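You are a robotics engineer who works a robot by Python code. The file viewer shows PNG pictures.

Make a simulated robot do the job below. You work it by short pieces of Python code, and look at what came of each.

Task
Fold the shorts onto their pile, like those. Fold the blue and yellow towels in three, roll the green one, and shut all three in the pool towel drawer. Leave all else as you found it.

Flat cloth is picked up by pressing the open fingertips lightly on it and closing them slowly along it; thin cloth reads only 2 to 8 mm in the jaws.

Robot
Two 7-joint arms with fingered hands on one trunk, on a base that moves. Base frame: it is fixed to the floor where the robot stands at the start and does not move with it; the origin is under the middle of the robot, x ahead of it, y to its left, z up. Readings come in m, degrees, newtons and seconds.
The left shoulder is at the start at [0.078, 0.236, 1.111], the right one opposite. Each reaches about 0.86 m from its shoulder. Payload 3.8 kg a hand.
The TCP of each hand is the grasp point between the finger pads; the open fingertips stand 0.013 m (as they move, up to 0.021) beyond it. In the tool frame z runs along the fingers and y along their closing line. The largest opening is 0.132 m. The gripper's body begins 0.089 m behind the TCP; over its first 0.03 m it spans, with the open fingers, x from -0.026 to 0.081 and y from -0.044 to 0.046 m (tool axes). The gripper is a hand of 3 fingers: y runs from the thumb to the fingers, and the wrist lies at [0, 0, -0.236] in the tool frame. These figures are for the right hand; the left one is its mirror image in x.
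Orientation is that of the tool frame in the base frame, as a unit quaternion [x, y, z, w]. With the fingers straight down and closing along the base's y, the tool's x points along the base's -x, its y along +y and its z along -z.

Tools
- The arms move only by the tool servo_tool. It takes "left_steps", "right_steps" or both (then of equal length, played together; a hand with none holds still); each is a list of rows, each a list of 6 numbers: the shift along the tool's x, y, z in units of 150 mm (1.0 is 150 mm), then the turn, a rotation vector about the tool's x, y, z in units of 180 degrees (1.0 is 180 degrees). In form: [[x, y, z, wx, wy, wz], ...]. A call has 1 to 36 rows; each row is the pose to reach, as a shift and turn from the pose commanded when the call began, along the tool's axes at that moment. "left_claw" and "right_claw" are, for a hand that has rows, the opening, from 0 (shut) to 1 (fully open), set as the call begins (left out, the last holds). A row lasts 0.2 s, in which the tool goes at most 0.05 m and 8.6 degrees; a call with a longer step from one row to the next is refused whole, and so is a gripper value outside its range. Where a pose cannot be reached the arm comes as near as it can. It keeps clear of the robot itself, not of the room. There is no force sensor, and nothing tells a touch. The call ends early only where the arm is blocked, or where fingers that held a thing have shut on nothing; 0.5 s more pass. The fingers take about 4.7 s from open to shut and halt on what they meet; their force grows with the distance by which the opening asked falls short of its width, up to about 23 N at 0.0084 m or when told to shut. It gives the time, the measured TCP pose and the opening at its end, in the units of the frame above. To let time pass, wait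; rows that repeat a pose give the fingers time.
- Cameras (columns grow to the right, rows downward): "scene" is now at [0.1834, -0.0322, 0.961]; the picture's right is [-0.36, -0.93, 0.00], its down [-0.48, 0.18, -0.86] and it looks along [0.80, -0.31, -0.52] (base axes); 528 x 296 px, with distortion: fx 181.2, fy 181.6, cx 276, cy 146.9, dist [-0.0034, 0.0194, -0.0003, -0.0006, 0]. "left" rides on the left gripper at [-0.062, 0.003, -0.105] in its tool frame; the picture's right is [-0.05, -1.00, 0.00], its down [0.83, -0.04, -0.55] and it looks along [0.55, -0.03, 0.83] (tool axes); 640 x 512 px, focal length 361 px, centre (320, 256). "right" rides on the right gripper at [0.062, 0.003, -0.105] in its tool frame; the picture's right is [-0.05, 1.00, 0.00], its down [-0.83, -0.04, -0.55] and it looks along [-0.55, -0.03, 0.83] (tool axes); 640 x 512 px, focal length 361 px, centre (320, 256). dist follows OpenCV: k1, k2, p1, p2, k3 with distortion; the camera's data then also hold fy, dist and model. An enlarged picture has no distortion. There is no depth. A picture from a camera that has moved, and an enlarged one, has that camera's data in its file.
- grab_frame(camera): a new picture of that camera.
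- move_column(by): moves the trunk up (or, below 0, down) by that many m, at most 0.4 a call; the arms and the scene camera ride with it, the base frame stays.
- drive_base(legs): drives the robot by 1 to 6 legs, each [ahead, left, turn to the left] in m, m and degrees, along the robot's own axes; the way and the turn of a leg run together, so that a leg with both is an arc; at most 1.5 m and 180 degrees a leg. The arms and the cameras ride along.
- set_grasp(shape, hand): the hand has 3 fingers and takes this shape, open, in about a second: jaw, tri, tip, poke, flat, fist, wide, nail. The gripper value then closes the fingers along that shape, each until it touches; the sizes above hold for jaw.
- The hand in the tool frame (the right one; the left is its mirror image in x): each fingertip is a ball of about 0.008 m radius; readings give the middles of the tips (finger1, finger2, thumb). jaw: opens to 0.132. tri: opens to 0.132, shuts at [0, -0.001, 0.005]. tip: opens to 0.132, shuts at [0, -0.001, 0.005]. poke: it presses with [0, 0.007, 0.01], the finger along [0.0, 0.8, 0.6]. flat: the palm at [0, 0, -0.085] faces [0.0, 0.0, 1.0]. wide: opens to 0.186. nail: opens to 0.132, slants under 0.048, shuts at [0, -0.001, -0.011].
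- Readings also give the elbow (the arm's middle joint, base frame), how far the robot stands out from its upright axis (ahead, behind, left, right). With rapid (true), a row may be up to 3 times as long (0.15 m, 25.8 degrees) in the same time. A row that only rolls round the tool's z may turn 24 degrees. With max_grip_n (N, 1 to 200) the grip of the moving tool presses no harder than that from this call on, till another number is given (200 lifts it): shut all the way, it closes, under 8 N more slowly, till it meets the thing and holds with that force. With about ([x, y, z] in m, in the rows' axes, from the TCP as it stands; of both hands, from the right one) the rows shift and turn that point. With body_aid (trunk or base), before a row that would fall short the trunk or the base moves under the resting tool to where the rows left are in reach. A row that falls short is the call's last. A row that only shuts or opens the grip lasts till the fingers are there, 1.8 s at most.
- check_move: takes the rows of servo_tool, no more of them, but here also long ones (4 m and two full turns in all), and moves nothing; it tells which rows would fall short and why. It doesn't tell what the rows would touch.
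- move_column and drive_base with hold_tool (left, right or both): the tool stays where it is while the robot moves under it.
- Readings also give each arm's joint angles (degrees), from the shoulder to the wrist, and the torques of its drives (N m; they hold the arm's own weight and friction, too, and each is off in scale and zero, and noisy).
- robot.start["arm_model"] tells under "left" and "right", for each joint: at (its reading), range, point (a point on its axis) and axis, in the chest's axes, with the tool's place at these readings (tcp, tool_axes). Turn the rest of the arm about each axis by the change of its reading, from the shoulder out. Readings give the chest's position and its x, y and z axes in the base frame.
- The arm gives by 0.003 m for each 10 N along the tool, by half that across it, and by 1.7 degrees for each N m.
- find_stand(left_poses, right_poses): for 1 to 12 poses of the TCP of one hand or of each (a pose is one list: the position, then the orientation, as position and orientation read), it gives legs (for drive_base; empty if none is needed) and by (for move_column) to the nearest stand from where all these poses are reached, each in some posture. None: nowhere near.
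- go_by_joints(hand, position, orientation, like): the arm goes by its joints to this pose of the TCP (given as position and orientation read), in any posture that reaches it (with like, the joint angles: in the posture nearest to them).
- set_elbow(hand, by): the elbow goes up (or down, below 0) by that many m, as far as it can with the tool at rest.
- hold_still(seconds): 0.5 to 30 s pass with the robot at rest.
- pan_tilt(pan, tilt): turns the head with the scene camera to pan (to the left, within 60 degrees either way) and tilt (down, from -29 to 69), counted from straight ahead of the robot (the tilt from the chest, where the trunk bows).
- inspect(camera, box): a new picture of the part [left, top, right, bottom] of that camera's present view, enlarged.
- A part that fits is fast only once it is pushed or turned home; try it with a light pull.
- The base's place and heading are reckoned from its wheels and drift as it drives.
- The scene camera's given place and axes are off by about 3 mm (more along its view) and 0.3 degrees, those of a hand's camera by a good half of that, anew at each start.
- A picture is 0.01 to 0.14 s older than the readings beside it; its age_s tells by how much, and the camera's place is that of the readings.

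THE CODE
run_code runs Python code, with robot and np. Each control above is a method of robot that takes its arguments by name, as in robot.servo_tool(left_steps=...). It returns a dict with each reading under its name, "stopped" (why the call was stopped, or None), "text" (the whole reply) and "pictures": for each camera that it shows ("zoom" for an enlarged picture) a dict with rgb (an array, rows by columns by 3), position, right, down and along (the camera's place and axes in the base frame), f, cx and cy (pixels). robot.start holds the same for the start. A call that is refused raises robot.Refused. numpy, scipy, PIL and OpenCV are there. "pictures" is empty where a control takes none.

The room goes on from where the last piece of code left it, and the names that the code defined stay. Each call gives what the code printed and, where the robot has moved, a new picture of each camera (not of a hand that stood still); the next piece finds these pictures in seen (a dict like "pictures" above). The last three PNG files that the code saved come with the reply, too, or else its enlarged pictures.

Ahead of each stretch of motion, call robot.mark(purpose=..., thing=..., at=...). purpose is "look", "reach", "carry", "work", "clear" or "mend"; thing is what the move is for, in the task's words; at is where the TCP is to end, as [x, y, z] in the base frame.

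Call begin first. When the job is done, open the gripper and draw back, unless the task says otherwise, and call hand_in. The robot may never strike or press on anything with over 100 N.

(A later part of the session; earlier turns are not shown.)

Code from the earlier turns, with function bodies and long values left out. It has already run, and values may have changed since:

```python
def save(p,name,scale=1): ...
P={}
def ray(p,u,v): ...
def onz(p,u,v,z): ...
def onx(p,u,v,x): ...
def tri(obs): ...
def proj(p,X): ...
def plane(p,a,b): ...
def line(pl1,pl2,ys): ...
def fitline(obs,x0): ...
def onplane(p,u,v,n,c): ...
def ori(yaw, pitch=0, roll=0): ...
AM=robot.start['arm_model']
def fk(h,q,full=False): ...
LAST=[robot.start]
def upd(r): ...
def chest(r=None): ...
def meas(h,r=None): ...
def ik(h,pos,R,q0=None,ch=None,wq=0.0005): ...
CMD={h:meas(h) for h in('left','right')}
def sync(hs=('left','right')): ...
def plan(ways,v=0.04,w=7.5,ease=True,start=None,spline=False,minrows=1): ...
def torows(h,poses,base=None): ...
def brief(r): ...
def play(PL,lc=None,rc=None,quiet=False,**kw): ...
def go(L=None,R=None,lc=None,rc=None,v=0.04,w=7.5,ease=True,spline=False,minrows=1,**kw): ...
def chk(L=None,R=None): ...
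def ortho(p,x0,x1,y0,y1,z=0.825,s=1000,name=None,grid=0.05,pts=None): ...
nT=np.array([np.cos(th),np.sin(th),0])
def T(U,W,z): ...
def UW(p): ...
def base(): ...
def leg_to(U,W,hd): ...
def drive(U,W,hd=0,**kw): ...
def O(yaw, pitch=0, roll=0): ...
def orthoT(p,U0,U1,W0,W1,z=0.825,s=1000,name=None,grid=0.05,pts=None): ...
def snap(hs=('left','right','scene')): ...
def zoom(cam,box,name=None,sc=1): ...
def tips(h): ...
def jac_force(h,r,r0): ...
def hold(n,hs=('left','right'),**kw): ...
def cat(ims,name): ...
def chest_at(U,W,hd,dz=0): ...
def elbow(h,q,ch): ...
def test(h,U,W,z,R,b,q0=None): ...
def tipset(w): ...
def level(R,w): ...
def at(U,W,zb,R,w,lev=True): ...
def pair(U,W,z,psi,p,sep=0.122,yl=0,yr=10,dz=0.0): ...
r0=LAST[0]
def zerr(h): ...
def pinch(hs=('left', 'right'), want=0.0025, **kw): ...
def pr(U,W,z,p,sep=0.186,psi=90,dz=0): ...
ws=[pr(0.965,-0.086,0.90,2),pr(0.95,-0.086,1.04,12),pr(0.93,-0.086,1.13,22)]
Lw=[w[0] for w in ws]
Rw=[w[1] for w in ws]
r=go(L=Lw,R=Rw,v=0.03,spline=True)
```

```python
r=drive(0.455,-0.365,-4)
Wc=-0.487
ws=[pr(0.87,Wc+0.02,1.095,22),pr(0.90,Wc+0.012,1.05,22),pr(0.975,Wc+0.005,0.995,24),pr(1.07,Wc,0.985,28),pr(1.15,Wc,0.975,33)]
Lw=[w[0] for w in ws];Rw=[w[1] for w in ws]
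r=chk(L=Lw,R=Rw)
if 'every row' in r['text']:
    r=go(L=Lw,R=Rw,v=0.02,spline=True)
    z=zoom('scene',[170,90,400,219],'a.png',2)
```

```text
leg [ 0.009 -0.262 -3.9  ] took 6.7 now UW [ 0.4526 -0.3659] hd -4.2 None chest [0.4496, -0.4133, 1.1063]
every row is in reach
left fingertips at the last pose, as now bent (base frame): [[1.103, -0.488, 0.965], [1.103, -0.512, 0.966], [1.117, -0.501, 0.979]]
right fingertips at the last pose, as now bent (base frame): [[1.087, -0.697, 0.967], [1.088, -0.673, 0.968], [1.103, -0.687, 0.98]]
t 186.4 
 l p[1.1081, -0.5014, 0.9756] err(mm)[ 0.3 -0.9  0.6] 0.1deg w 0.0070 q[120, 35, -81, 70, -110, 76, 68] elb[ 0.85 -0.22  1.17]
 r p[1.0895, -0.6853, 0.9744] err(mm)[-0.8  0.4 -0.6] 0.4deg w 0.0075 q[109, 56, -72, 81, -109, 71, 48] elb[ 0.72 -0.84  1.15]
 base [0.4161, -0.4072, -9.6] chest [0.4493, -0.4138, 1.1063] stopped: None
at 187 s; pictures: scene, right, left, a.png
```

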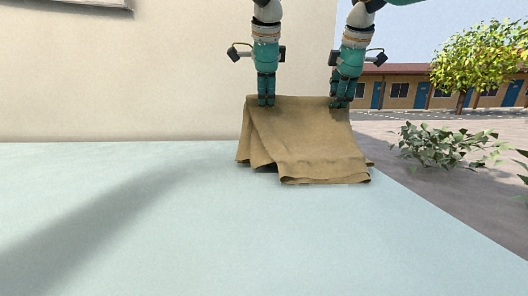

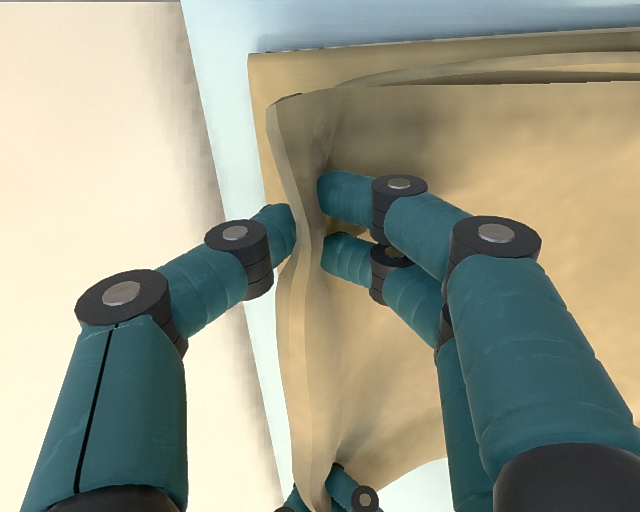

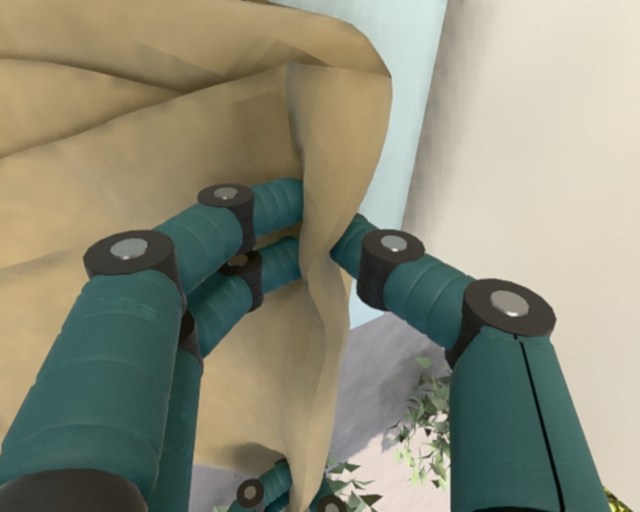

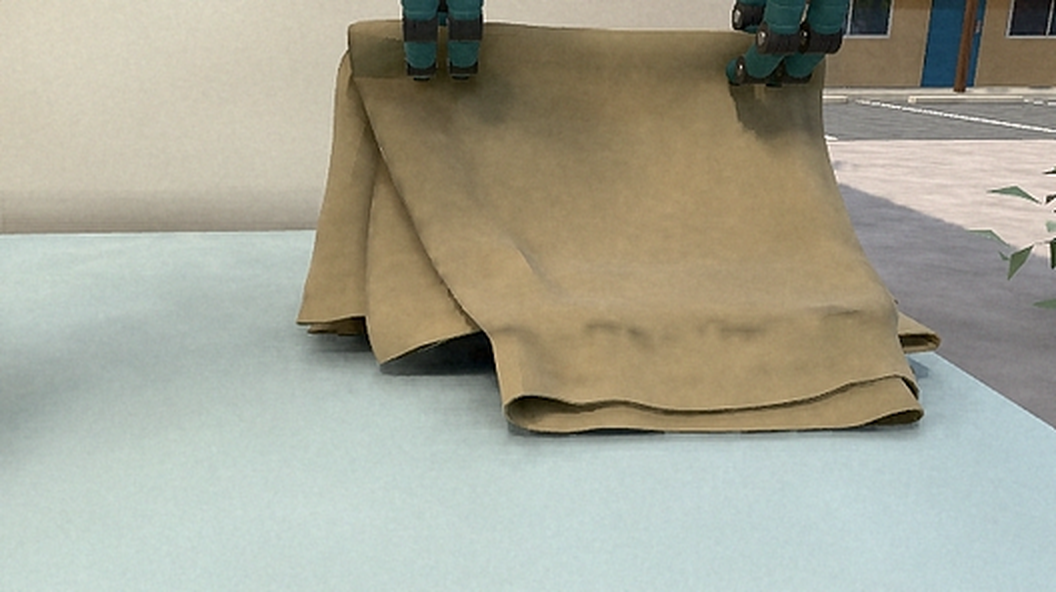

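```python
ws=[pr(1.215,Wc,0.95,38),pr(1.262,Wc,0.905,42)]
Lw=[w[0] for w in ws];Rw=[w[1] for w in ws]
r=chk(L=Lw,R=Rw)
if 'every row' in r['text']:
    r=go(L=Lw,R=Rw,v=0.016,spline=True)
    z=zoom('scene',[210,110,400,217],'a.png',2)
```

```text
every row is in reach
left fingertips at the last pose, as now bent (base frame): [[1.216, -0.498, 0.895], [1.216, -0.522, 0.895], [1.228, -0.511, 0.911]]
right fingertips at the last pose, as now bent (base frame): [[1.199, -0.707, 0.898], [1.201, -0.684, 0.899], [1.215, -0.697, 0.913]]
t 189.0 
 l p[1.2194, -0.5115, 0.9055] err(mm)[ 0.1 -0.5  0.5] 0.3deg w 0.0070 q[113, 18, -83, 31, -116, 55, 53] elb[ 0.84 -0.3   1.1 ]
 r p[1.201, -0.6955, 0.9045] err(mm)[-0.8  0.7 -0.5] 0.3deg w 0.0072 q[105, 39, -74, 48, -114, 51, 37] elb[ 0.76 -0.77  1.1 ]
 base [0.4161, -0.4072, -9.6] chest [0.4491, -0.4134, 1.1063] stopped: None
at 189 s; pictures: scene, right, left, a.png
```

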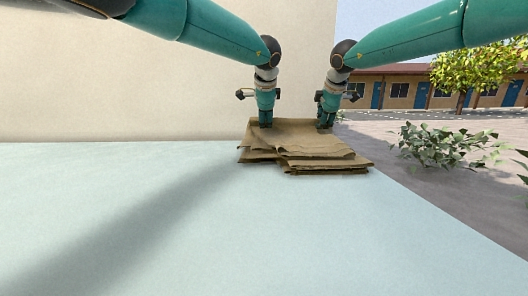

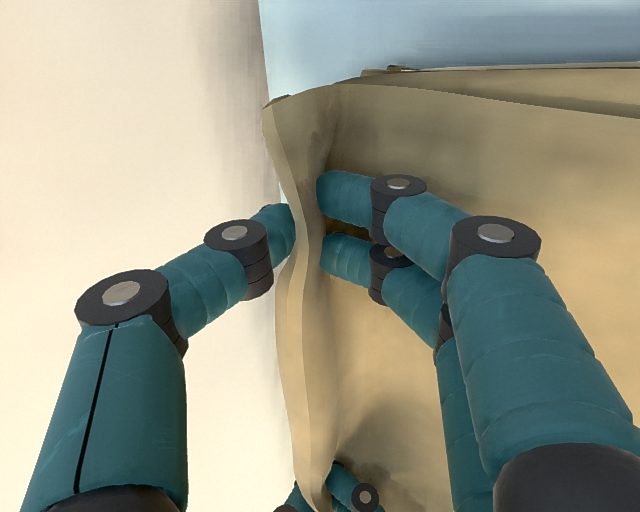

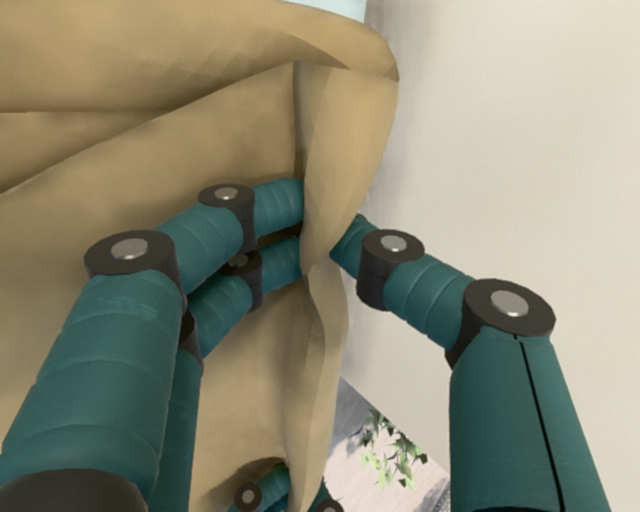

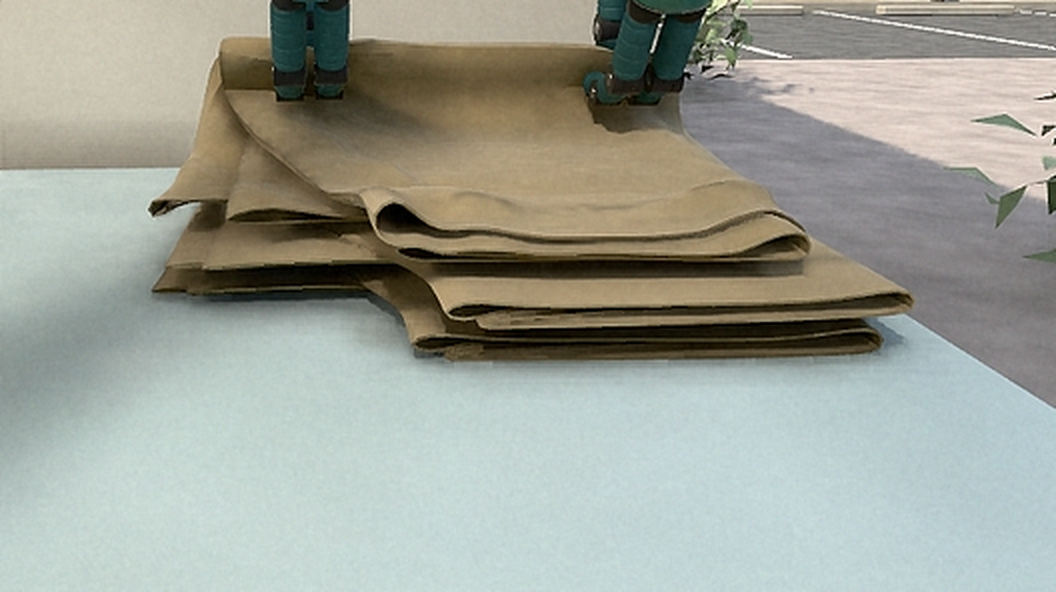

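```python
z=zoom('scene',[210,110,400,217])
for name,q,zz in [('pile waist R',(912,298),0.846),('pile waist L',(450,312),0.846),('mine waist R',(808,243),0.857),('mine waist L',(380,250),0.853),('pile hem outer',(160,268),0.838),('mine hem outer',(150,210),0.85),('mine hem2',(228,218),0.85),('pile bottom R',(880,350),0.821)]:
    print(name,UW(onz(z,q[0]/2,q[1]/2,zz)))
```

```text
pile waist R [ 1.0144 -0.6287  0.846 ]
pile waist L [ 1.0122 -0.4392  0.846 ]
mine waist R [ 1.0561 -0.605   0.857 ]
mine waist L [ 1.072  -0.4167  0.853 ]
pile hem outer [ 1.0987 -0.3158  0.838 ]
mine hem outer [ 1.1586 -0.3037  0.85  ]
mine hem2 [ 1.1402 -0.3452  0.85  ]
pile bottom R [ 1.0202 -0.622   0.821 ]
at 189 s; pictures: 231_zoom.png
```

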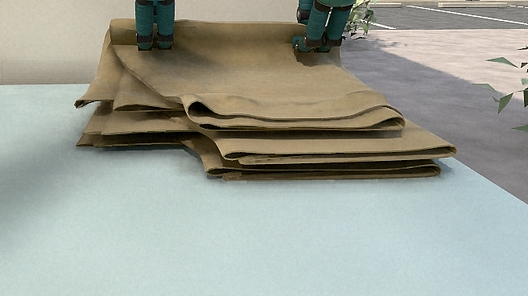

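```python
Wc=-0.503
ws=[pr(1.20,Wc+0.012,1.0,36),pr(1.09,Wc+0.012,1.11,30),pr(0.95,Wc+0.012,1.135,24),pr(0.885,Wc+0.012,1.10,22),pr(0.90,Wc+0.01,1.05,22),pr(0.975,Wc+0.004,0.995,24),pr(1.07,Wc,0.985,27),pr(1.15,Wc,0.96,31),pr(1.215,Wc,0.905,34)]
Lw=[w[0] for w in ws];Rw=[w[1] for w in ws]
r=chk(L=Lw,R=Rw)
if 'every row' in r['text']:
    robot.mark(purpose='mend',thing='shorts, lay them squarely on the pile',at=list(Lw[-1][0]))
    r=go(L=Lw[:4],R=Rw[:4],v=0.03,spline=True,quiet=True)
    r=go(L=Lw[4:],R=Rw[4:],v=0.02,spline=True)
    z=zoom('scene',[210,110,400,217],'a.png',2)
```

```text
every row is in reach
left fingertips at the last pose, as now bent (base frame): [[1.166, -0.51, 0.895], [1.166, -0.534, 0.896], [1.181, -0.523, 0.91]]
right fingertips at the last pose, as now bent (base frame): [[1.15, -0.719, 0.899], [1.152, -0.695, 0.9], [1.167, -0.709, 0.911]]
t 198.0 
 l p[1.1713, -0.5231, 0.9061] err(mm)[ 0.3 -0.6  1.1] 0.3deg w 0.0067 q[116, 22, -85, 42, -108, 64, 56] elb[ 0.84 -0.29  1.13]
 r p[1.1524, -0.7073, 0.9049] err(mm)[-1.1  0.4 -0.1] 0.3deg w 0.0070 q[105, 46, -73, 60, -110, 61, 38] elb[ 0.74 -0.8   1.11]
 base [0.4161, -0.4072, -9.6] chest [0.4491, -0.4136, 1.1057] stopped: None
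at 198 s; pictures: scene, right, left, a.png
```

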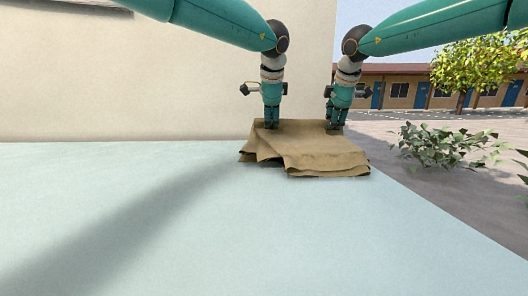

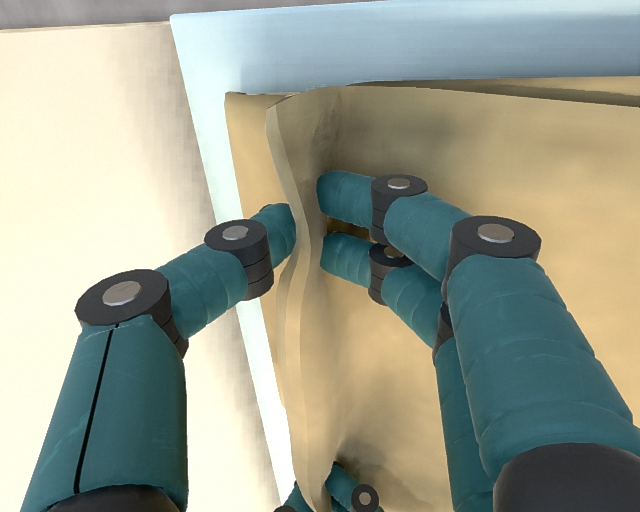

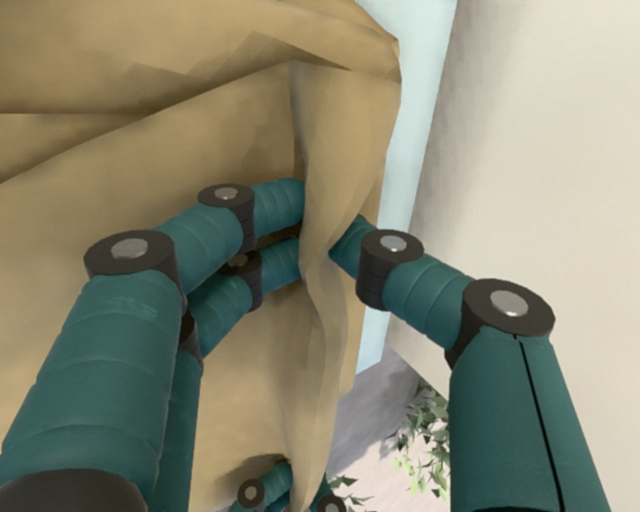

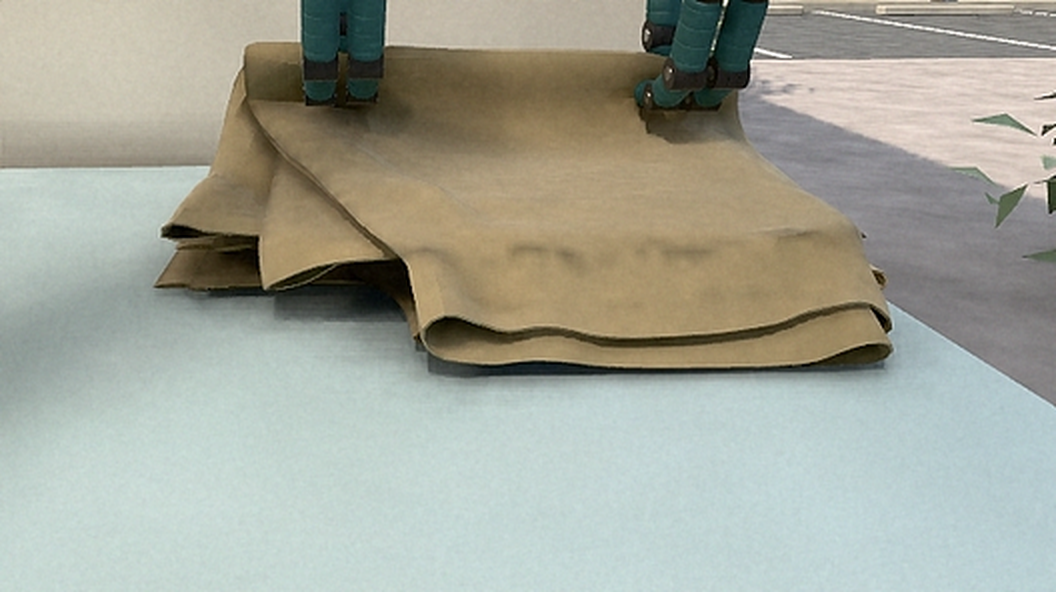

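```python
snap(); z=zoom('scene',[210,110,400,217])
for name,q,zz in [('mine waist R',(888,350),0.83),('mine waist L',(430,350),0.83),('pile hem outer',(175,248),0.838),('pile bottom hem',(157,287),0.822),('mine hem outer',(162,235),0.848),('mine hem2',(266,288),0.835),('pile top R?',(885,282),0.846)]:
    print(name,UW(onz(z,q[0]/2,q[1]/2,zz)))
print('pile far right',UW(onz(P['right'],226,93,0.843)),'table corner',UW(onz(P['right'],171,15,0.82)))
zoom('scene',[225,135,305,180],'a.png',2); zoom('scene',[320,135,400,180],'b.png',2)
```

```text
mine waist R [ 0.9975 -0.6107  0.83  ]
mine waist L [ 1.0103 -0.4314  0.83  ]
pile hem outer [ 1.1263 -0.3197  0.838 ]
pile bottom hem [ 1.1146 -0.3116  0.822 ]
mine hem outer [ 1.1157 -0.3152  0.848 ]
mine hem2 [ 1.073  -0.3658  0.835 ]
pile top R? [ 1.0311 -0.6271  0.846 ]
pile far right [ 1.3147 -0.6254  0.843 ] table corner [ 1.3758 -0.6625  0.82  ]
at 198 s; pictures: a.png, b.png
```

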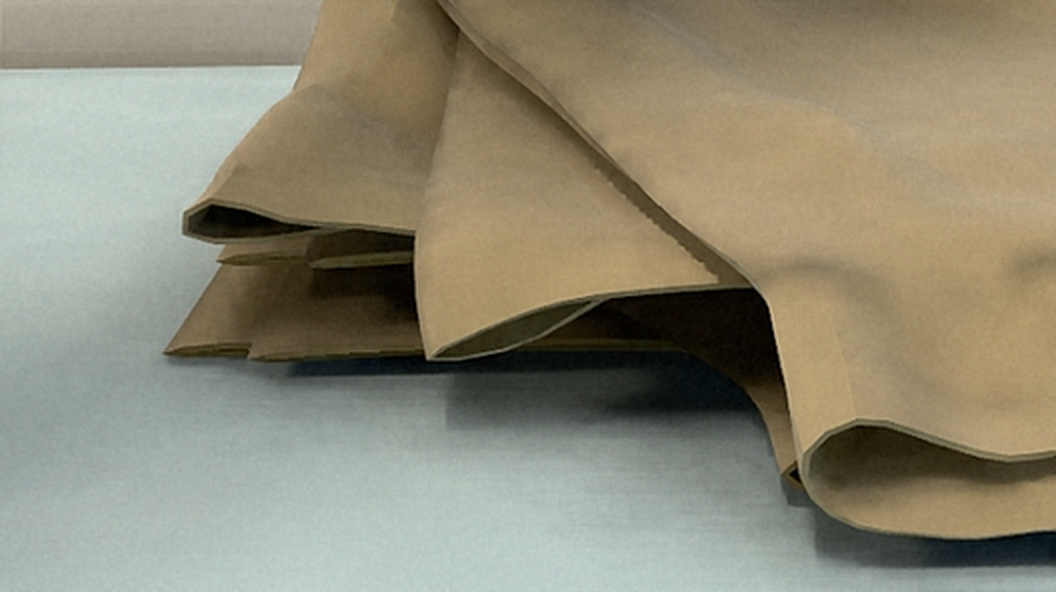

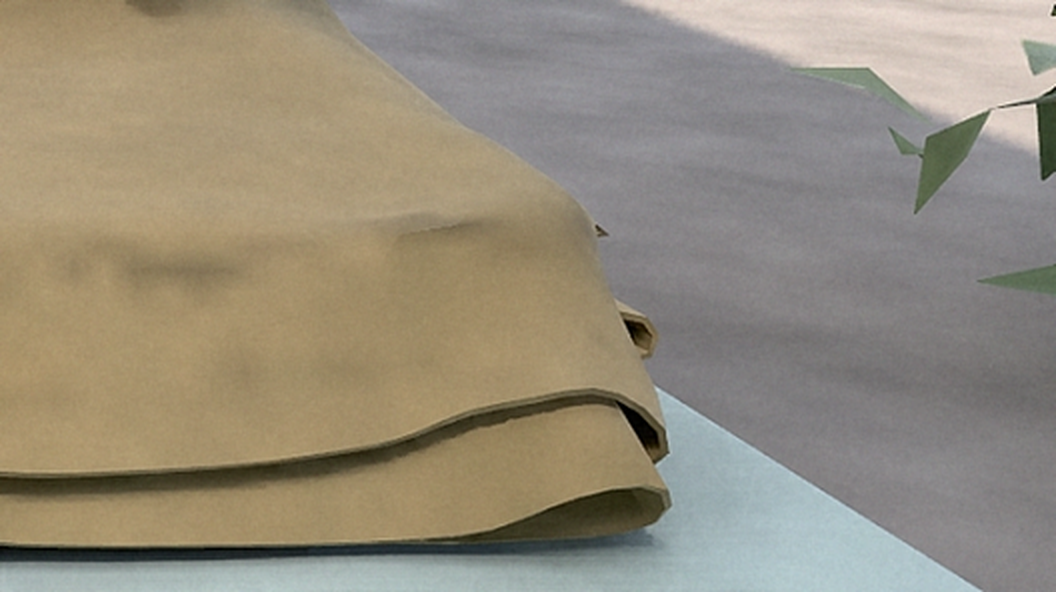

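```python
l,rr=pr(1.238,Wc,0.903,37)
robot.mark(purpose='carry',thing='shorts, set on the pile',at=list(l[0]))
r=go(L=l,R=rr,v=0.008,quiet=True)
l,rr=pr(1.262,Wc,0.922,41)
robot.mark(purpose='clear',thing='shorts',at=list(l[0]))
r=go(L=l,R=rr,lc=0.36,rc=0.36,minrows=8,ease=False)
z=zoom('scene',[210,110,400,217],'a.png',2)
```

```text
t 201.4 
 l p[1.2179, -0.5265, 0.9228] err(mm)[0.1 0.4 0.8] 0.3deg w 0.0476 q[116, 12, -84, 20, -109, 55, 46] elb[ 0.82 -0.34  1.11]
 r p[1.2, -0.7117, 0.922] err(mm)[-0.3  0.4  0. ] 0.1deg w 0.0478 q[106, 40, -72, 48, -112, 53, 33] elb[ 0.76 -0.77  1.11]
 base [0.4161, -0.4072, -9.6] chest [0.4493, -0.4135, 1.1057] stopped: None
at 201 s; pictures: scene, right, left, a.png
```

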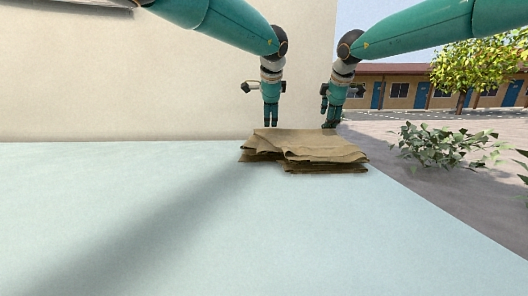

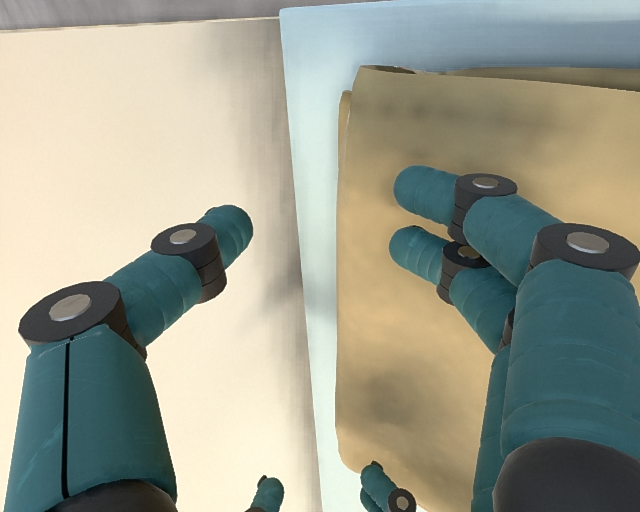

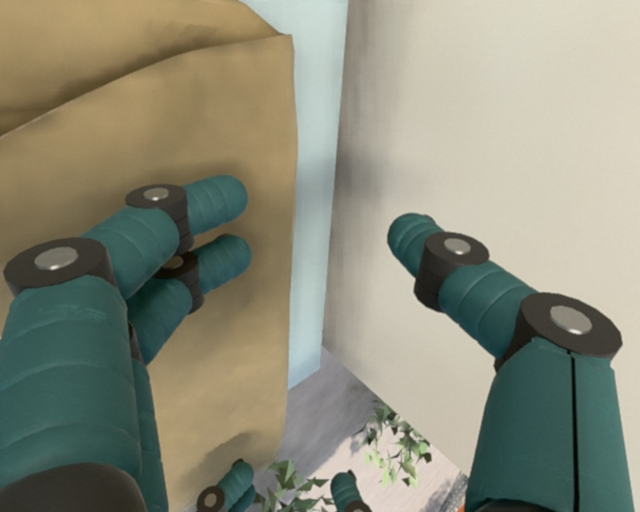

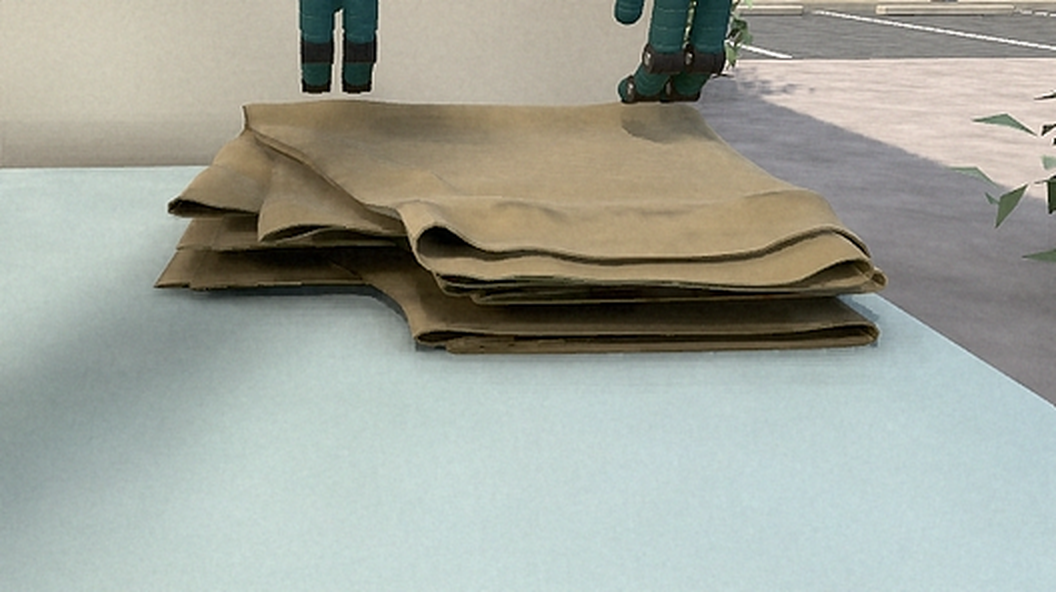

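```python
Lw=[(T(1.23,-0.40,0.98),O(85,41)),(T(1.02,-0.33,1.15),O(0,50))]
Rw=[(T(1.23,-0.60,0.98),O(90,41)),(T(1.0,-0.64,1.08),O(90,55))]
r=chk(L=Lw,R=Rw)
if 'every row' in r['text']:
    r=go(L=Lw,R=Rw,lc=1,rc=0.45,spline=True)
    snap(); orthoT(P['left'],0.9,1.42,-0.72,-0.2,z=0.86,s=1700,name='a.png')
```

```text
every row is in reach
left fingertips at the last pose, as now bent (base frame): [[0.998, -0.394, 1.156], [0.983, -0.392, 1.138], [0.984, -0.458, 1.148]]
right fingertips at the last pose, as now bent (base frame): [[0.92, -0.742, 1.051], [0.923, -0.718, 1.05], [0.957, -0.733, 1.105]]
t 204.8 
 l p[0.9834, -0.4243, 1.1502] err(mm)[-1.   0.2  0.2] 0.4deg w 0.1314 q[146, 59, -90, 114, -105, 82, 1] elb[ 0.78 -0.11  1.31]
 r p[0.9346, -0.7311, 1.0797] err(mm)[-0.7  0.2 -0.3] 0.4deg w 0.0589 q[108, 91, -65, 132, -122, 69, 72] elb[ 0.56 -0.95  1.2 ]
 base [0.4161, -0.4072, -9.6] chest [0.4488, -0.4135, 1.1071] stopped: None
at 205 s; pictures: scene, right, left, a.png
```

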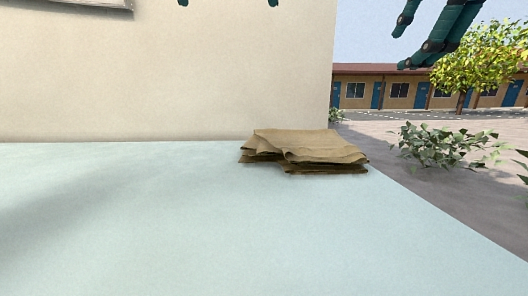

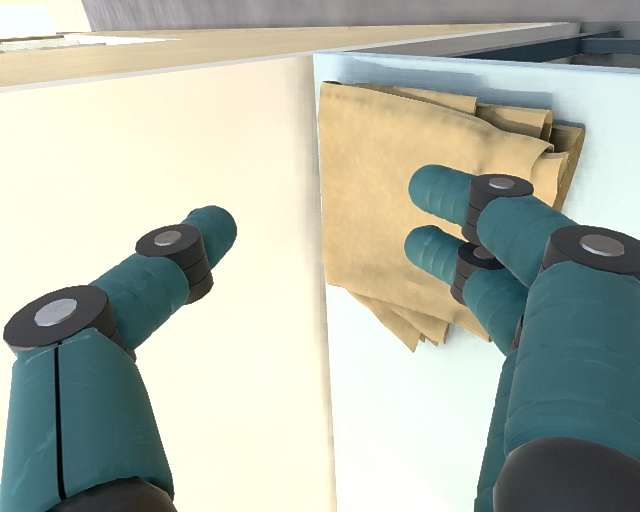

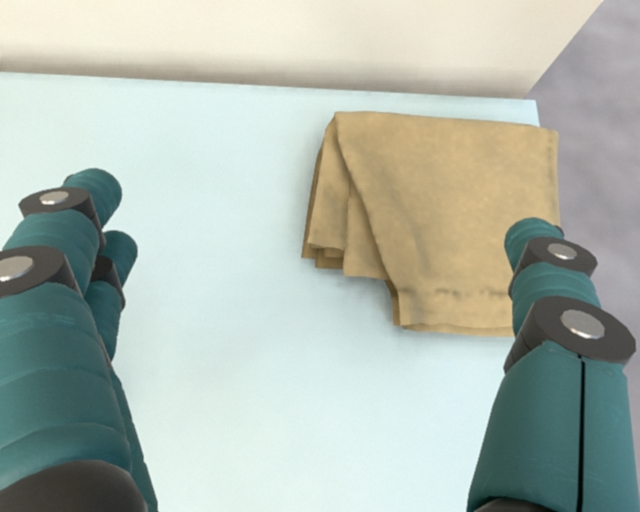

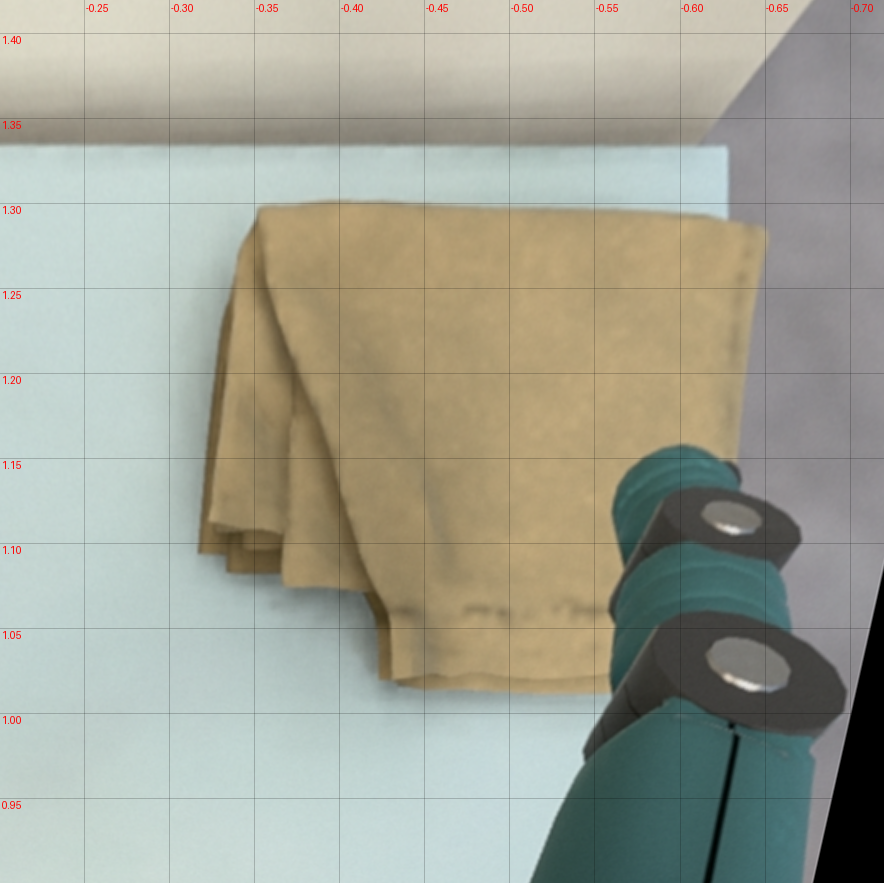

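```python
b=(-0.08,-0.10,0)
for U in (0.612,0.45,0.3,0.2):
    test('right',U,-0.33,0.707,O(90,80),b)
robot.mark(purpose='reach',thing='pool towel drawer handle',at=list(T(0.612,-0.33,0.707)))
r=drive(-0.08,-0.10,0)
upd(robot.pan_tilt(pan=-10,tilt=25))
snap(); print(UW(CMD['left'][0]),UW(CMD['right'][0]))
z=zoom('scene',[220,90,420,202],'a.png',2)
```

```text
right (0.612, -0.33, 0.707) (-0.08, -0.1, 0) [  38.   -2.   16.   75. -162.    8.  -24.] 0.0 [ 0.08 -0.31  0.79]
right (0.45, -0.33, 0.707) (-0.08, -0.1, 0) [   9.   -6.    5.  105. -162.   11.  -23.] 0.0 [-0.08 -0.31  0.78]
right (0.3, -0.33, 0.707) (-0.08, -0.1, 0) [ -18.   -1.   -6.  119. -162.   -1.  -20.] 0.0 [-0.22 -0.33  0.84]
right (0.2, -0.33, 0.707) (-0.08, -0.1, 0) [ -33.    6.  -13.  121. -162.  -16.  -18.] 0.0 [-0.29 -0.36  0.9 ]
leg [-0.542  0.247  4.2  ] took 3.4 now UW [-0.0804 -0.1057] hd -0.3 None chest [-0.0594, -0.1005, 1.107]
[ 0.4806 -0.033   1.1494] [ 0.48   -0.3433  1.079 ]
at 209 s; pictures: scene, right, left, a.png
```

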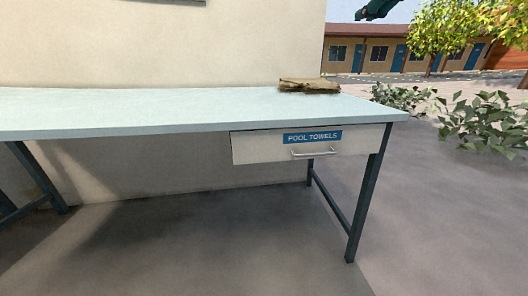

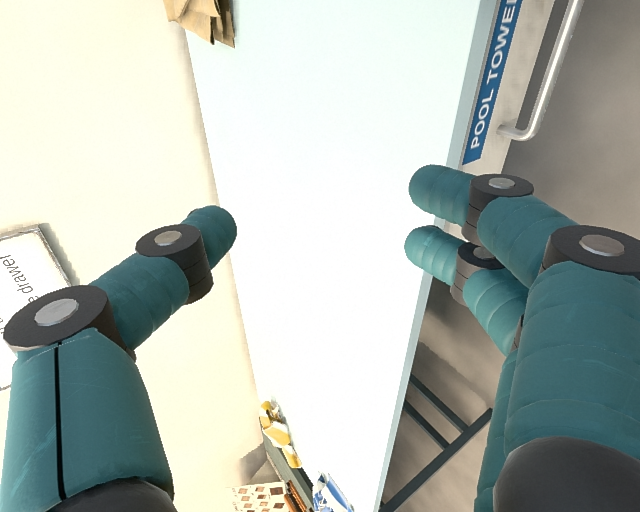

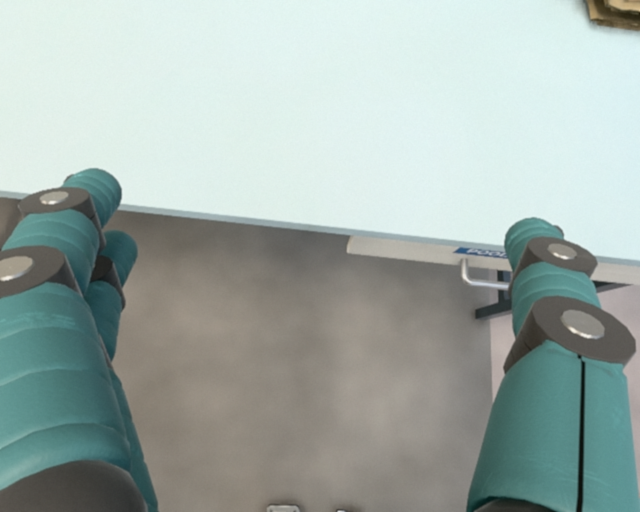

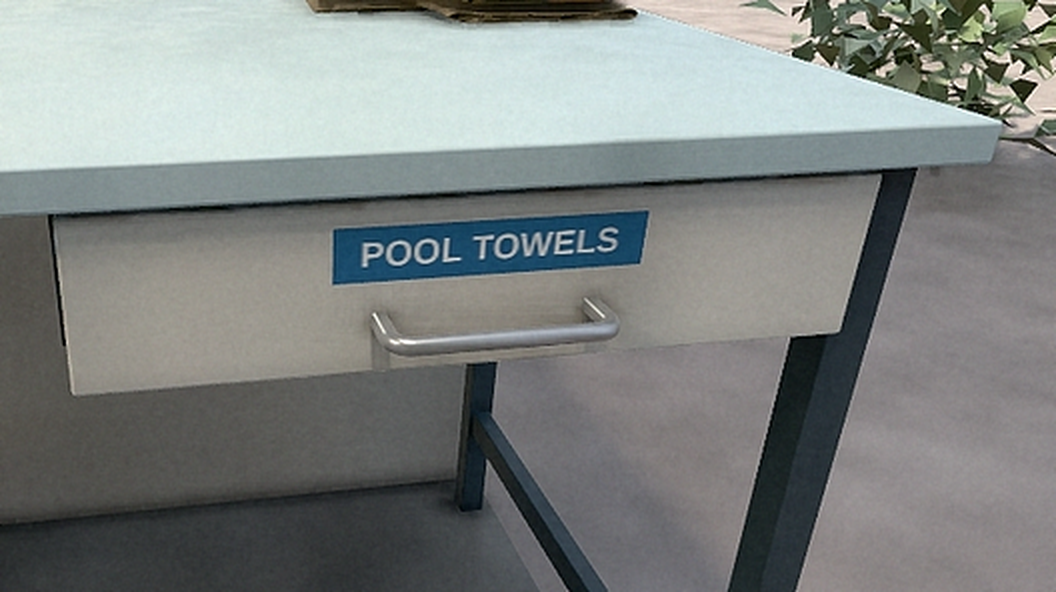

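```python
X,e=tri([(P['right'],524,134),(z,396/2,347/2),(P['left'],467,282)]); print(UW(X),e)
X,e=tri([(P['right'],503,129),(z,378/2,321/2),(P['left'],464,262)]); print(UW(X),e)
X,e=tri([(P['right'],463,164),(z,333/2,229/2),(P['left'],458,247)]); print('label',UW(X),e)
print(UW(onplane(z,612/2,326/2,nT,0.60)))
for U in (0.612,0.45,0.3,0.2):
    test('right',U,-0.33,0.707,O(90,65),b)
chk(R=[(T(0.47,-0.335,0.85),O(90,62)),(T(0.53,-0.33,0.745),O(90,65)),(T(0.61,-0.33,0.705),O(90,65)),(T(0.3,-0.33,0.705),O(90,65))])
```

```text
[ 0.5897 -0.272   0.7122] [0.0074955955248014764, 0.0034459402407762984, 0.00671428736955085]
[ 0.6201 -0.2692  0.7121] [0.003938543202370496, 0.002617727390697804, 0.004076831691363463]
label [ 0.6238 -0.2388  0.7714] [0.00460572647377662, 0.001772478539086781, 0.0053521323243177705]
[ 0.6    -0.412   0.7057]
right (0.612, -0.33, 0.707) (-0.08, -0.1, 0) [  55.  -21.   54.   82. -162.   36.  -60.] 0.0087 [ 0.13 -0.21  0.84]
right (0.45, -0.33, 0.707) (-0.08, -0.1, 0) [  16.  -21.   21.  113. -162.   39.  -39.] 0.0059 [-0.05 -0.23  0.79]
right (0.3, -0.33, 0.707) (-0.08, -0.1, 0) [ -17.  -13.    0.  130. -162.   28.  -28.] 0.0 [-0.21 -0.27  0.84]
right (0.2, -0.33, 0.707) (-0.08, -0.1, 0) [ -37.   -3.  -10.  133. -162.   11.  -22.] 0.0 [-0.3  -0.31  0.91]
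right hand would fall short: row 1, 2, 3, 4 (row 1: joint 5 at its end (1 is at the shoulder); short by 0.063 m and 3.0 degrees; another posture of the arm reaches the last pose; with body_aid the robot looks for a place from which the rows are in reach)
right fingertips at the last pose, as now bent (base frame): [[0.255, -0.367, 0.67], [0.257, -0.343, 0.669], [0.287, -0.358, 0.739]]
at 209 s; pictures: scene
```

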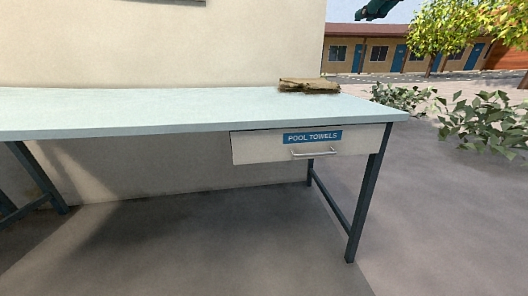

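```python
ch=chest()
qc=LAST[0]['right_joint angles']; print(qc)
def scan(h,pos,R,ch,n=12):
    rng=np.random.default_rng(0); lo,hi=np.array(AM[h]['range']).T; out=[]
    for i in range(n):
        q,e=ik(h,pos,R,lo+(hi-lo)*rng.uniform(.2,.8,7),ch)
        if e<0.001: out.append((round(float(np.min(np.minimum(q-lo,hi-q)))),list(q.astype(int).tolist()),elbow(h,q,ch).tolist()))
    return sorted(out,reverse=True)
for R,n in [(O(90,65),'90,65'),(O(90,90),'90,90'),(O(-90,70),'-90,70')]:
    for U in (0.6,0.3):
        print(n,U); [print('   ',s) for s in scan('right',T(U,-0.34,0.708),R,ch)[:4]]
for q0 in ([60,60,-60,90,-130,50,50],[50,70,-40,90,-140,50,20]):
  for p in (55,65):
    print(p,[ik('right',T(U,-0.34,0.708),O(90,p),q0,ch) for U in (0.6,0.45,0.3)])
```

```text
[107.8, 91.1, -65.1, 131.5, -121.4, 69.1, 72.4]
90,65 0.6
    (59, [66, 52, -72, 85, -16, -47, -77], [0.2, -0.53, 0.95])
    (59, [57, 48, -58, 85, -16, -44, -89], [0.18, -0.53, 0.91])
    (59, [49, 41, -42, 85, -15, -41, -105], [0.15, -0.51, 0.88])
    (58, [71, 53, -81, 86, -16, -48, -70], [0.22, -0.53, 0.97])
90,65 0.3
    (15, [-13, 14, -14, 129, -24, -30, -147], [-0.2, -0.42, 0.83])
    (14, [-2, 42, -33, 130, -45, -50, -105], [-0.12, -0.55, 0.86])
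    (14, [-9, 28, -22, 130, -38, -38, -124], [-0.17, -0.49, 0.84])
    (13, [49, 65, -96, 131, -43, -87, -66], [0.11, -0.6, 0.95])
90,90 0.6
    (63, [55, 40, -65, 68, -65, -52, -48], [0.17, -0.49, 0.88])
    (61, [56, 40, -68, 68, -63, -54, -47], [0.18, -0.49, 0.88])
    (60, [50, 37, -56, 68, -70, -47, -51], [0.15, -0.48, 0.86])
    (55, [63, 42, -81, 69, -56, -60, -43], [0.2, -0.49, 0.91])
90,90 0.3
    (34, [-1, 37, -38, 110, -99, -50, -61], [-0.12, -0.53, 0.85])
    (34, [-10, 20, -21, 110, -120, -30, -50], [-0.18, -0.45, 0.83])
    (33, [25, 54, -75, 111, -80, -82, -61], [0.01, -0.58, 0.88])
    (33, [23, 53, -72, 111, 99, 79, 119], [0.0, -0.58, 0.88])
-90,70 0.6
    (61, [46, 39, -39, 83, -27, -38, 80], [0.14, -0.5, 0.86])
    (51, [40, 28, -23, 83, -23, -32, 60], [0.11, -0.46, 0.82])
    (48, [39, 25, -19, 83, -22, -31, 54], [0.1, -0.45, 0.82])
    (37, [37, 14, -5, 83, -14, -27, 30], [0.09, -0.4, 0.8])
-90,70 0.3
    (18, [-12, 21, -19, 126, -46, -28, 58], [-0.19, -0.45, 0.84])
    (18, [-14, 13, -14, 126, -35, -22, 42], [-0.21, -0.41, 0.83])
    (18, [-14, 13, -14, 126, -35, -22, 42], [-0.21, -0.41, 0.83])
    (18, [-17, -2, -5, 126, 2, -17, -5], [-0.22, -0.33, 0.83])
55 [(array([  67.,   53.,  -62.,   85., -162.,   44.,   72.]), 0.022), (array([  22.,  -21.,   28.,  114., -162.,   53.,  -40.]), 0.0248), (array([ -11.,  -21.,    8.,  134., -162.,   48.,  -34.]), 0.0079)]
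65 [(array([  53.,  -21.,   52.,   84., -162.,   36.,  -58.]), 0.0079), (array([  17.,  -21.,   22.,  113., -162.,   39.,  -39.]), 0.0046), (array([ -16.,  -12.,    1.,  129., -162.,   28.,  -27.]), 0.0)]
55 [(array([  67.,   53.,  -62.,   85., -162.,   44.,   72.]), 0.022), (array([  22.,  -21.,   28.,  114., -162.,   53.,  -40.]), 0.0248), (array([ -11.,  -21.,    8.,  134., -162.,   48.,  -34.]), 0.0079)]
65 [(array([  53.,  -21.,   52.,   84., -162.,   36.,  -58.]), 0.0079), (array([  17.,  -21.,   22.,  113., -162.,   39.,  -39.]), 0.0046), (array([ -16.,  -12.,    1.,  129., -162.,   28.,  -27.]), 0.0)]
at 209 s; pictures: none, as the robot has not moved
```

```python
pg=T(0.40,-0.34,0.79); Rg=O(90,70)
qg,e=ik('right',pg,Rg,[55,60,-65,115,-35,-65,-80],ch); print(qg,e)
for s in np.linspace(0,1,7):
    q=np.array(qc)*(1-s)+qg*s; a,Rm=fk('right',q); print(UW(ch[1]@a+ch[0]).round(2),end=' ')
r=upd(robot.go_by_joints(hand='right',position=list(pg),orientation=list(Rg.as_quat()),like=[float(x) for x in qg])); sync(['right']); brief(r)
chk(R=[(T(0.50,-0.34,0.745),O(90,68)),(T(0.60,-0.34,0.708),O(90,68)),(T(0.25,-0.34,0.708),O(90,68))])
r=go(R=(T(0.52,-0.338,0.738),O(90,68)),rc=0.4)
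snap(); z=zoom('scene',[250,100,390,179],'a.png',2)
```

```text
[ 45.  68. -68. 133. -30. -75. -80.] 0.0
[ 0.48 -0.34  1.08] [ 0.42 -0.23  0.99] [ 0.37 -0.15  0.97] [ 0.36 -0.13  0.99] [ 0.4  -0.16  0.98] [ 0.43 -0.24  0.9 ] [ 0.4  -0.34  0.78] t 213.5 
 l p[0.4736, -0.0772, 1.15] err(mm)[-1.8  0.9  0.6] 0.0deg w 0.1314 q[146, 59, -91, 114, -105, 82, 1] elb[0.25 0.22 1.32]
 r p[0.3656, -0.3758, 0.7901] err(mm)[0. 0. 0.] 0.0deg w 0.0592 q[44, 68, -66, 133, -30, -75, -81] elb[ 0.04 -0.62  0.96]
 base [-0.0905, -0.0974, -5.7] chest [-0.061, -0.0997, 1.1078] stopped: None
every row is in reach
right fingertips at the last pose, as now bent (base frame): [[0.207, -0.374, 0.672], [0.209, -0.35, 0.671], [0.236, -0.365, 0.743]]
t 214.9 
 l p[0.4738, -0.0772, 1.15] err(mm)[-1.6  0.9  0.6] 0.1deg w 0.1314 q[146, 59, -91, 114, -105, 82, 1] elb[0.25 0.22 1.32]
 r p[0.4868, -0.3852, 0.7377] err(mm)[ 0.9  0.2 -0.3] 0.2deg w 0.0528 q[54, 58, -65, 106, -22, -58, -81] elb[ 0.1  -0.58  0.94]
 base [-0.0905, -0.0974, -5.7] chest [-0.0608, -0.0997, 1.1078] stopped: None
at 215 s; pictures: scene, right, a.png
```

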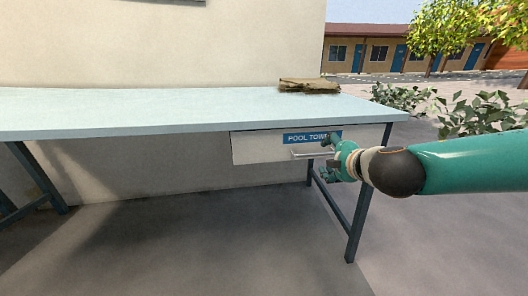

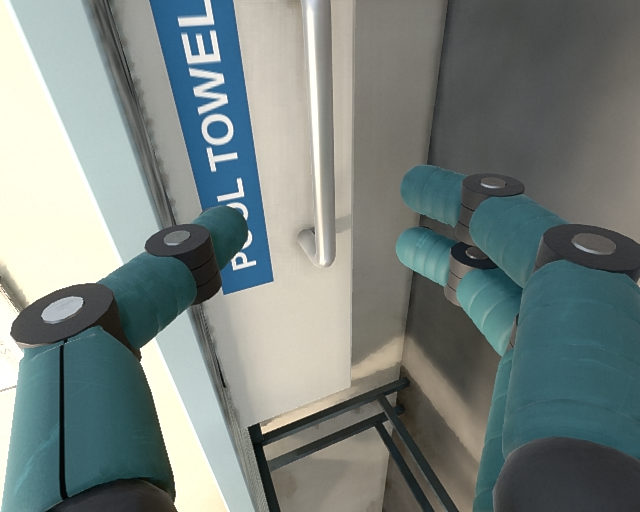

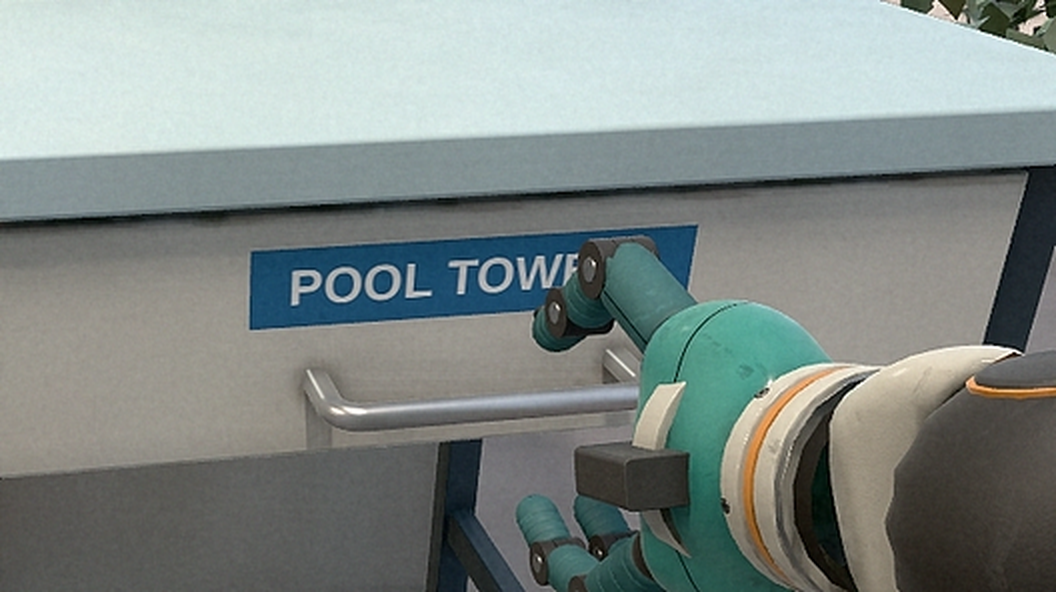

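```python
for a,b_ in [((222,294),(250,329*0+252)),((273,281),(249,329)),((325,258),(344,416)),((307,240),(316,381))]:
    X,e=tri([(P['right'],*a),(z,b_[0]/2,b_[1]/2)]); print(UW(X),np.round(e,4))
for U in (0.585,0.595,0.605): print(UW(onplane(P['right'],319,60,nT,U)))
```

```text
[ 0.6327 -0.2403  0.7706] [0.0013 0.0013]
[ 0.6324 -0.2401  0.7343] [0.0004 0.0004]
[ 0.597  -0.2738  0.7067] [0.0001 0.0001]
[ 0.6288 -0.2699  0.7076] [0.0003 0.0003]
[ 0.585  -0.3843  0.7097]
[ 0.595  -0.3833  0.7057]
[ 0.605  -0.3823  0.7017]
at 215 s; pictures: none, as the robot has not moved
```

```python
r=go(R=(T(0.599,-0.34,0.704),O(90,68)),v=0.025)
r=hold(1,hs=('right',),rc=0); print(r['right_fingertips'])
r0=r
robot.mark(purpose='work',thing='pool towel drawer, pull open',at=list(T(0.30,-0.34,0.704)))
r=go(R=(T(0.385,-0.34,0.704),O(90,68)),v=0.02); print(jac_force('right',r,r0))
```

```text
t 216.2 
 l p[0.4737, -0.0772, 1.15] err(mm)[-1.7  0.9  0.6] 0.1deg w 0.1314 q[146, 59, -91, 114, -105, 82, 1] elb[0.25 0.22 1.32]
 r p[0.5641, -0.3939, 0.7044] err(mm)[-0.2  1.   0.4] 0.2deg w 0.0528 q[60, 49, -64, 84, -23, -45, -79] elb[ 0.14 -0.54  0.92]
 base [-0.0905, -0.0974, -5.7] chest [-0.0609, -0.0997, 1.1078] stopped: None
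t 218.9 
 l p[0.4737, -0.0772, 1.15] err(mm)[-1.7  0.9  0.6] 0.1deg w 0.1314 q[146, 59, -91, 114, -105, 82, 1] elb[0.25 0.22 1.32]
 r p[0.5642, -0.3941, 0.7042] err(mm)[-0.1  0.8  0.2] 0.2deg w 0.0000 q[60, 49, -65, 84, -23, -45, -79] elb[ 0.14 -0.54  0.92]
 base [-0.0905, -0.0974, -5.7] chest [-0.0609, -0.0997, 1.1078] stopped: None
[[0.012, 0.003, 0.0051], [-0.012, 0.0021, 0.0046], [-0.0001, -0.0078, 0.0036]]
t 222.0 
 l p[0.475, -0.0769, 1.1493] err(mm)[-0.4  1.2 -0.1] 0.2deg w 0.1314 q[146, 59, -90, 114, -105, 83, 1] elb[0.25 0.22 1.31]
 r p[0.3598, -0.3729, 0.7047] err(mm)[8.5 1.8 0.7] 0.4deg w 0.0000 q[39, 60, -68, 120, -39, -69, -76] elb[ 0.03 -0.6   0.92]
 base [-0.0905, -0.0974, -5.7] chest [-0.0594, -0.0995, 1.1069] stopped: None
[30.4  8.1 -7.9]
at 222 s; pictures: scene, right
```

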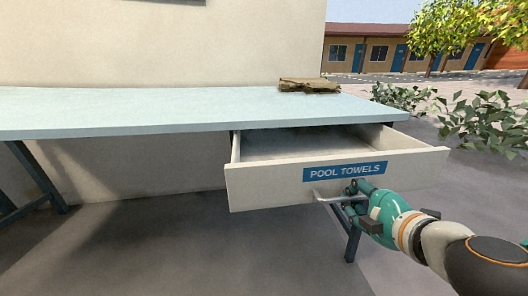

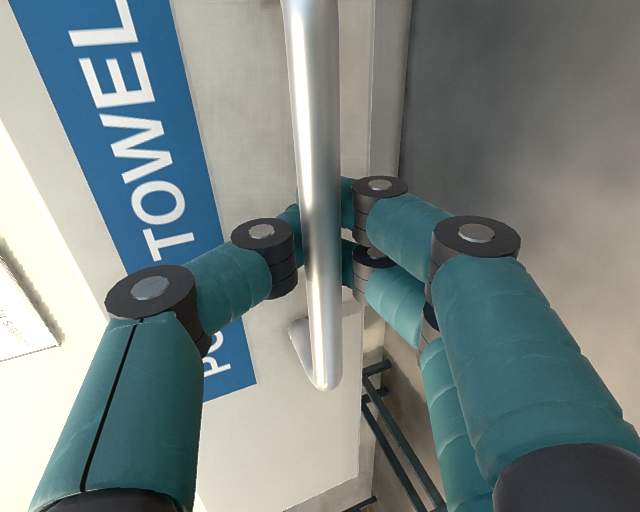

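```python
snap(); save(P['left'],'b.png'); z=zoom('scene',[210,100,460,240],'a.png',2); brief(upd(robot.grab_frame(camera='scene')) if False else LAST[0])
```

```text
t 222.0 
 l p[0.475, -0.0769, 1.1493] err(mm)[-0.4  1.2 -0.1] 0.2deg w 0.1314 q[146, 59, -90, 114, -105, 83, 1] elb[0.25 0.22 1.31]
 r p[0.3598, -0.3729, 0.7047] err(mm)[8.5 1.8 0.7] 0.4deg w 0.0000 q[39, 60, -68, 120, -39, -69, -76] elb[ 0.03 -0.6   0.92]
 base [-0.0905, -0.0974, -5.7] chest [-0.0594, -0.0995, 1.1069] stopped: None
at 222 s; pictures: b.png, a.png
```

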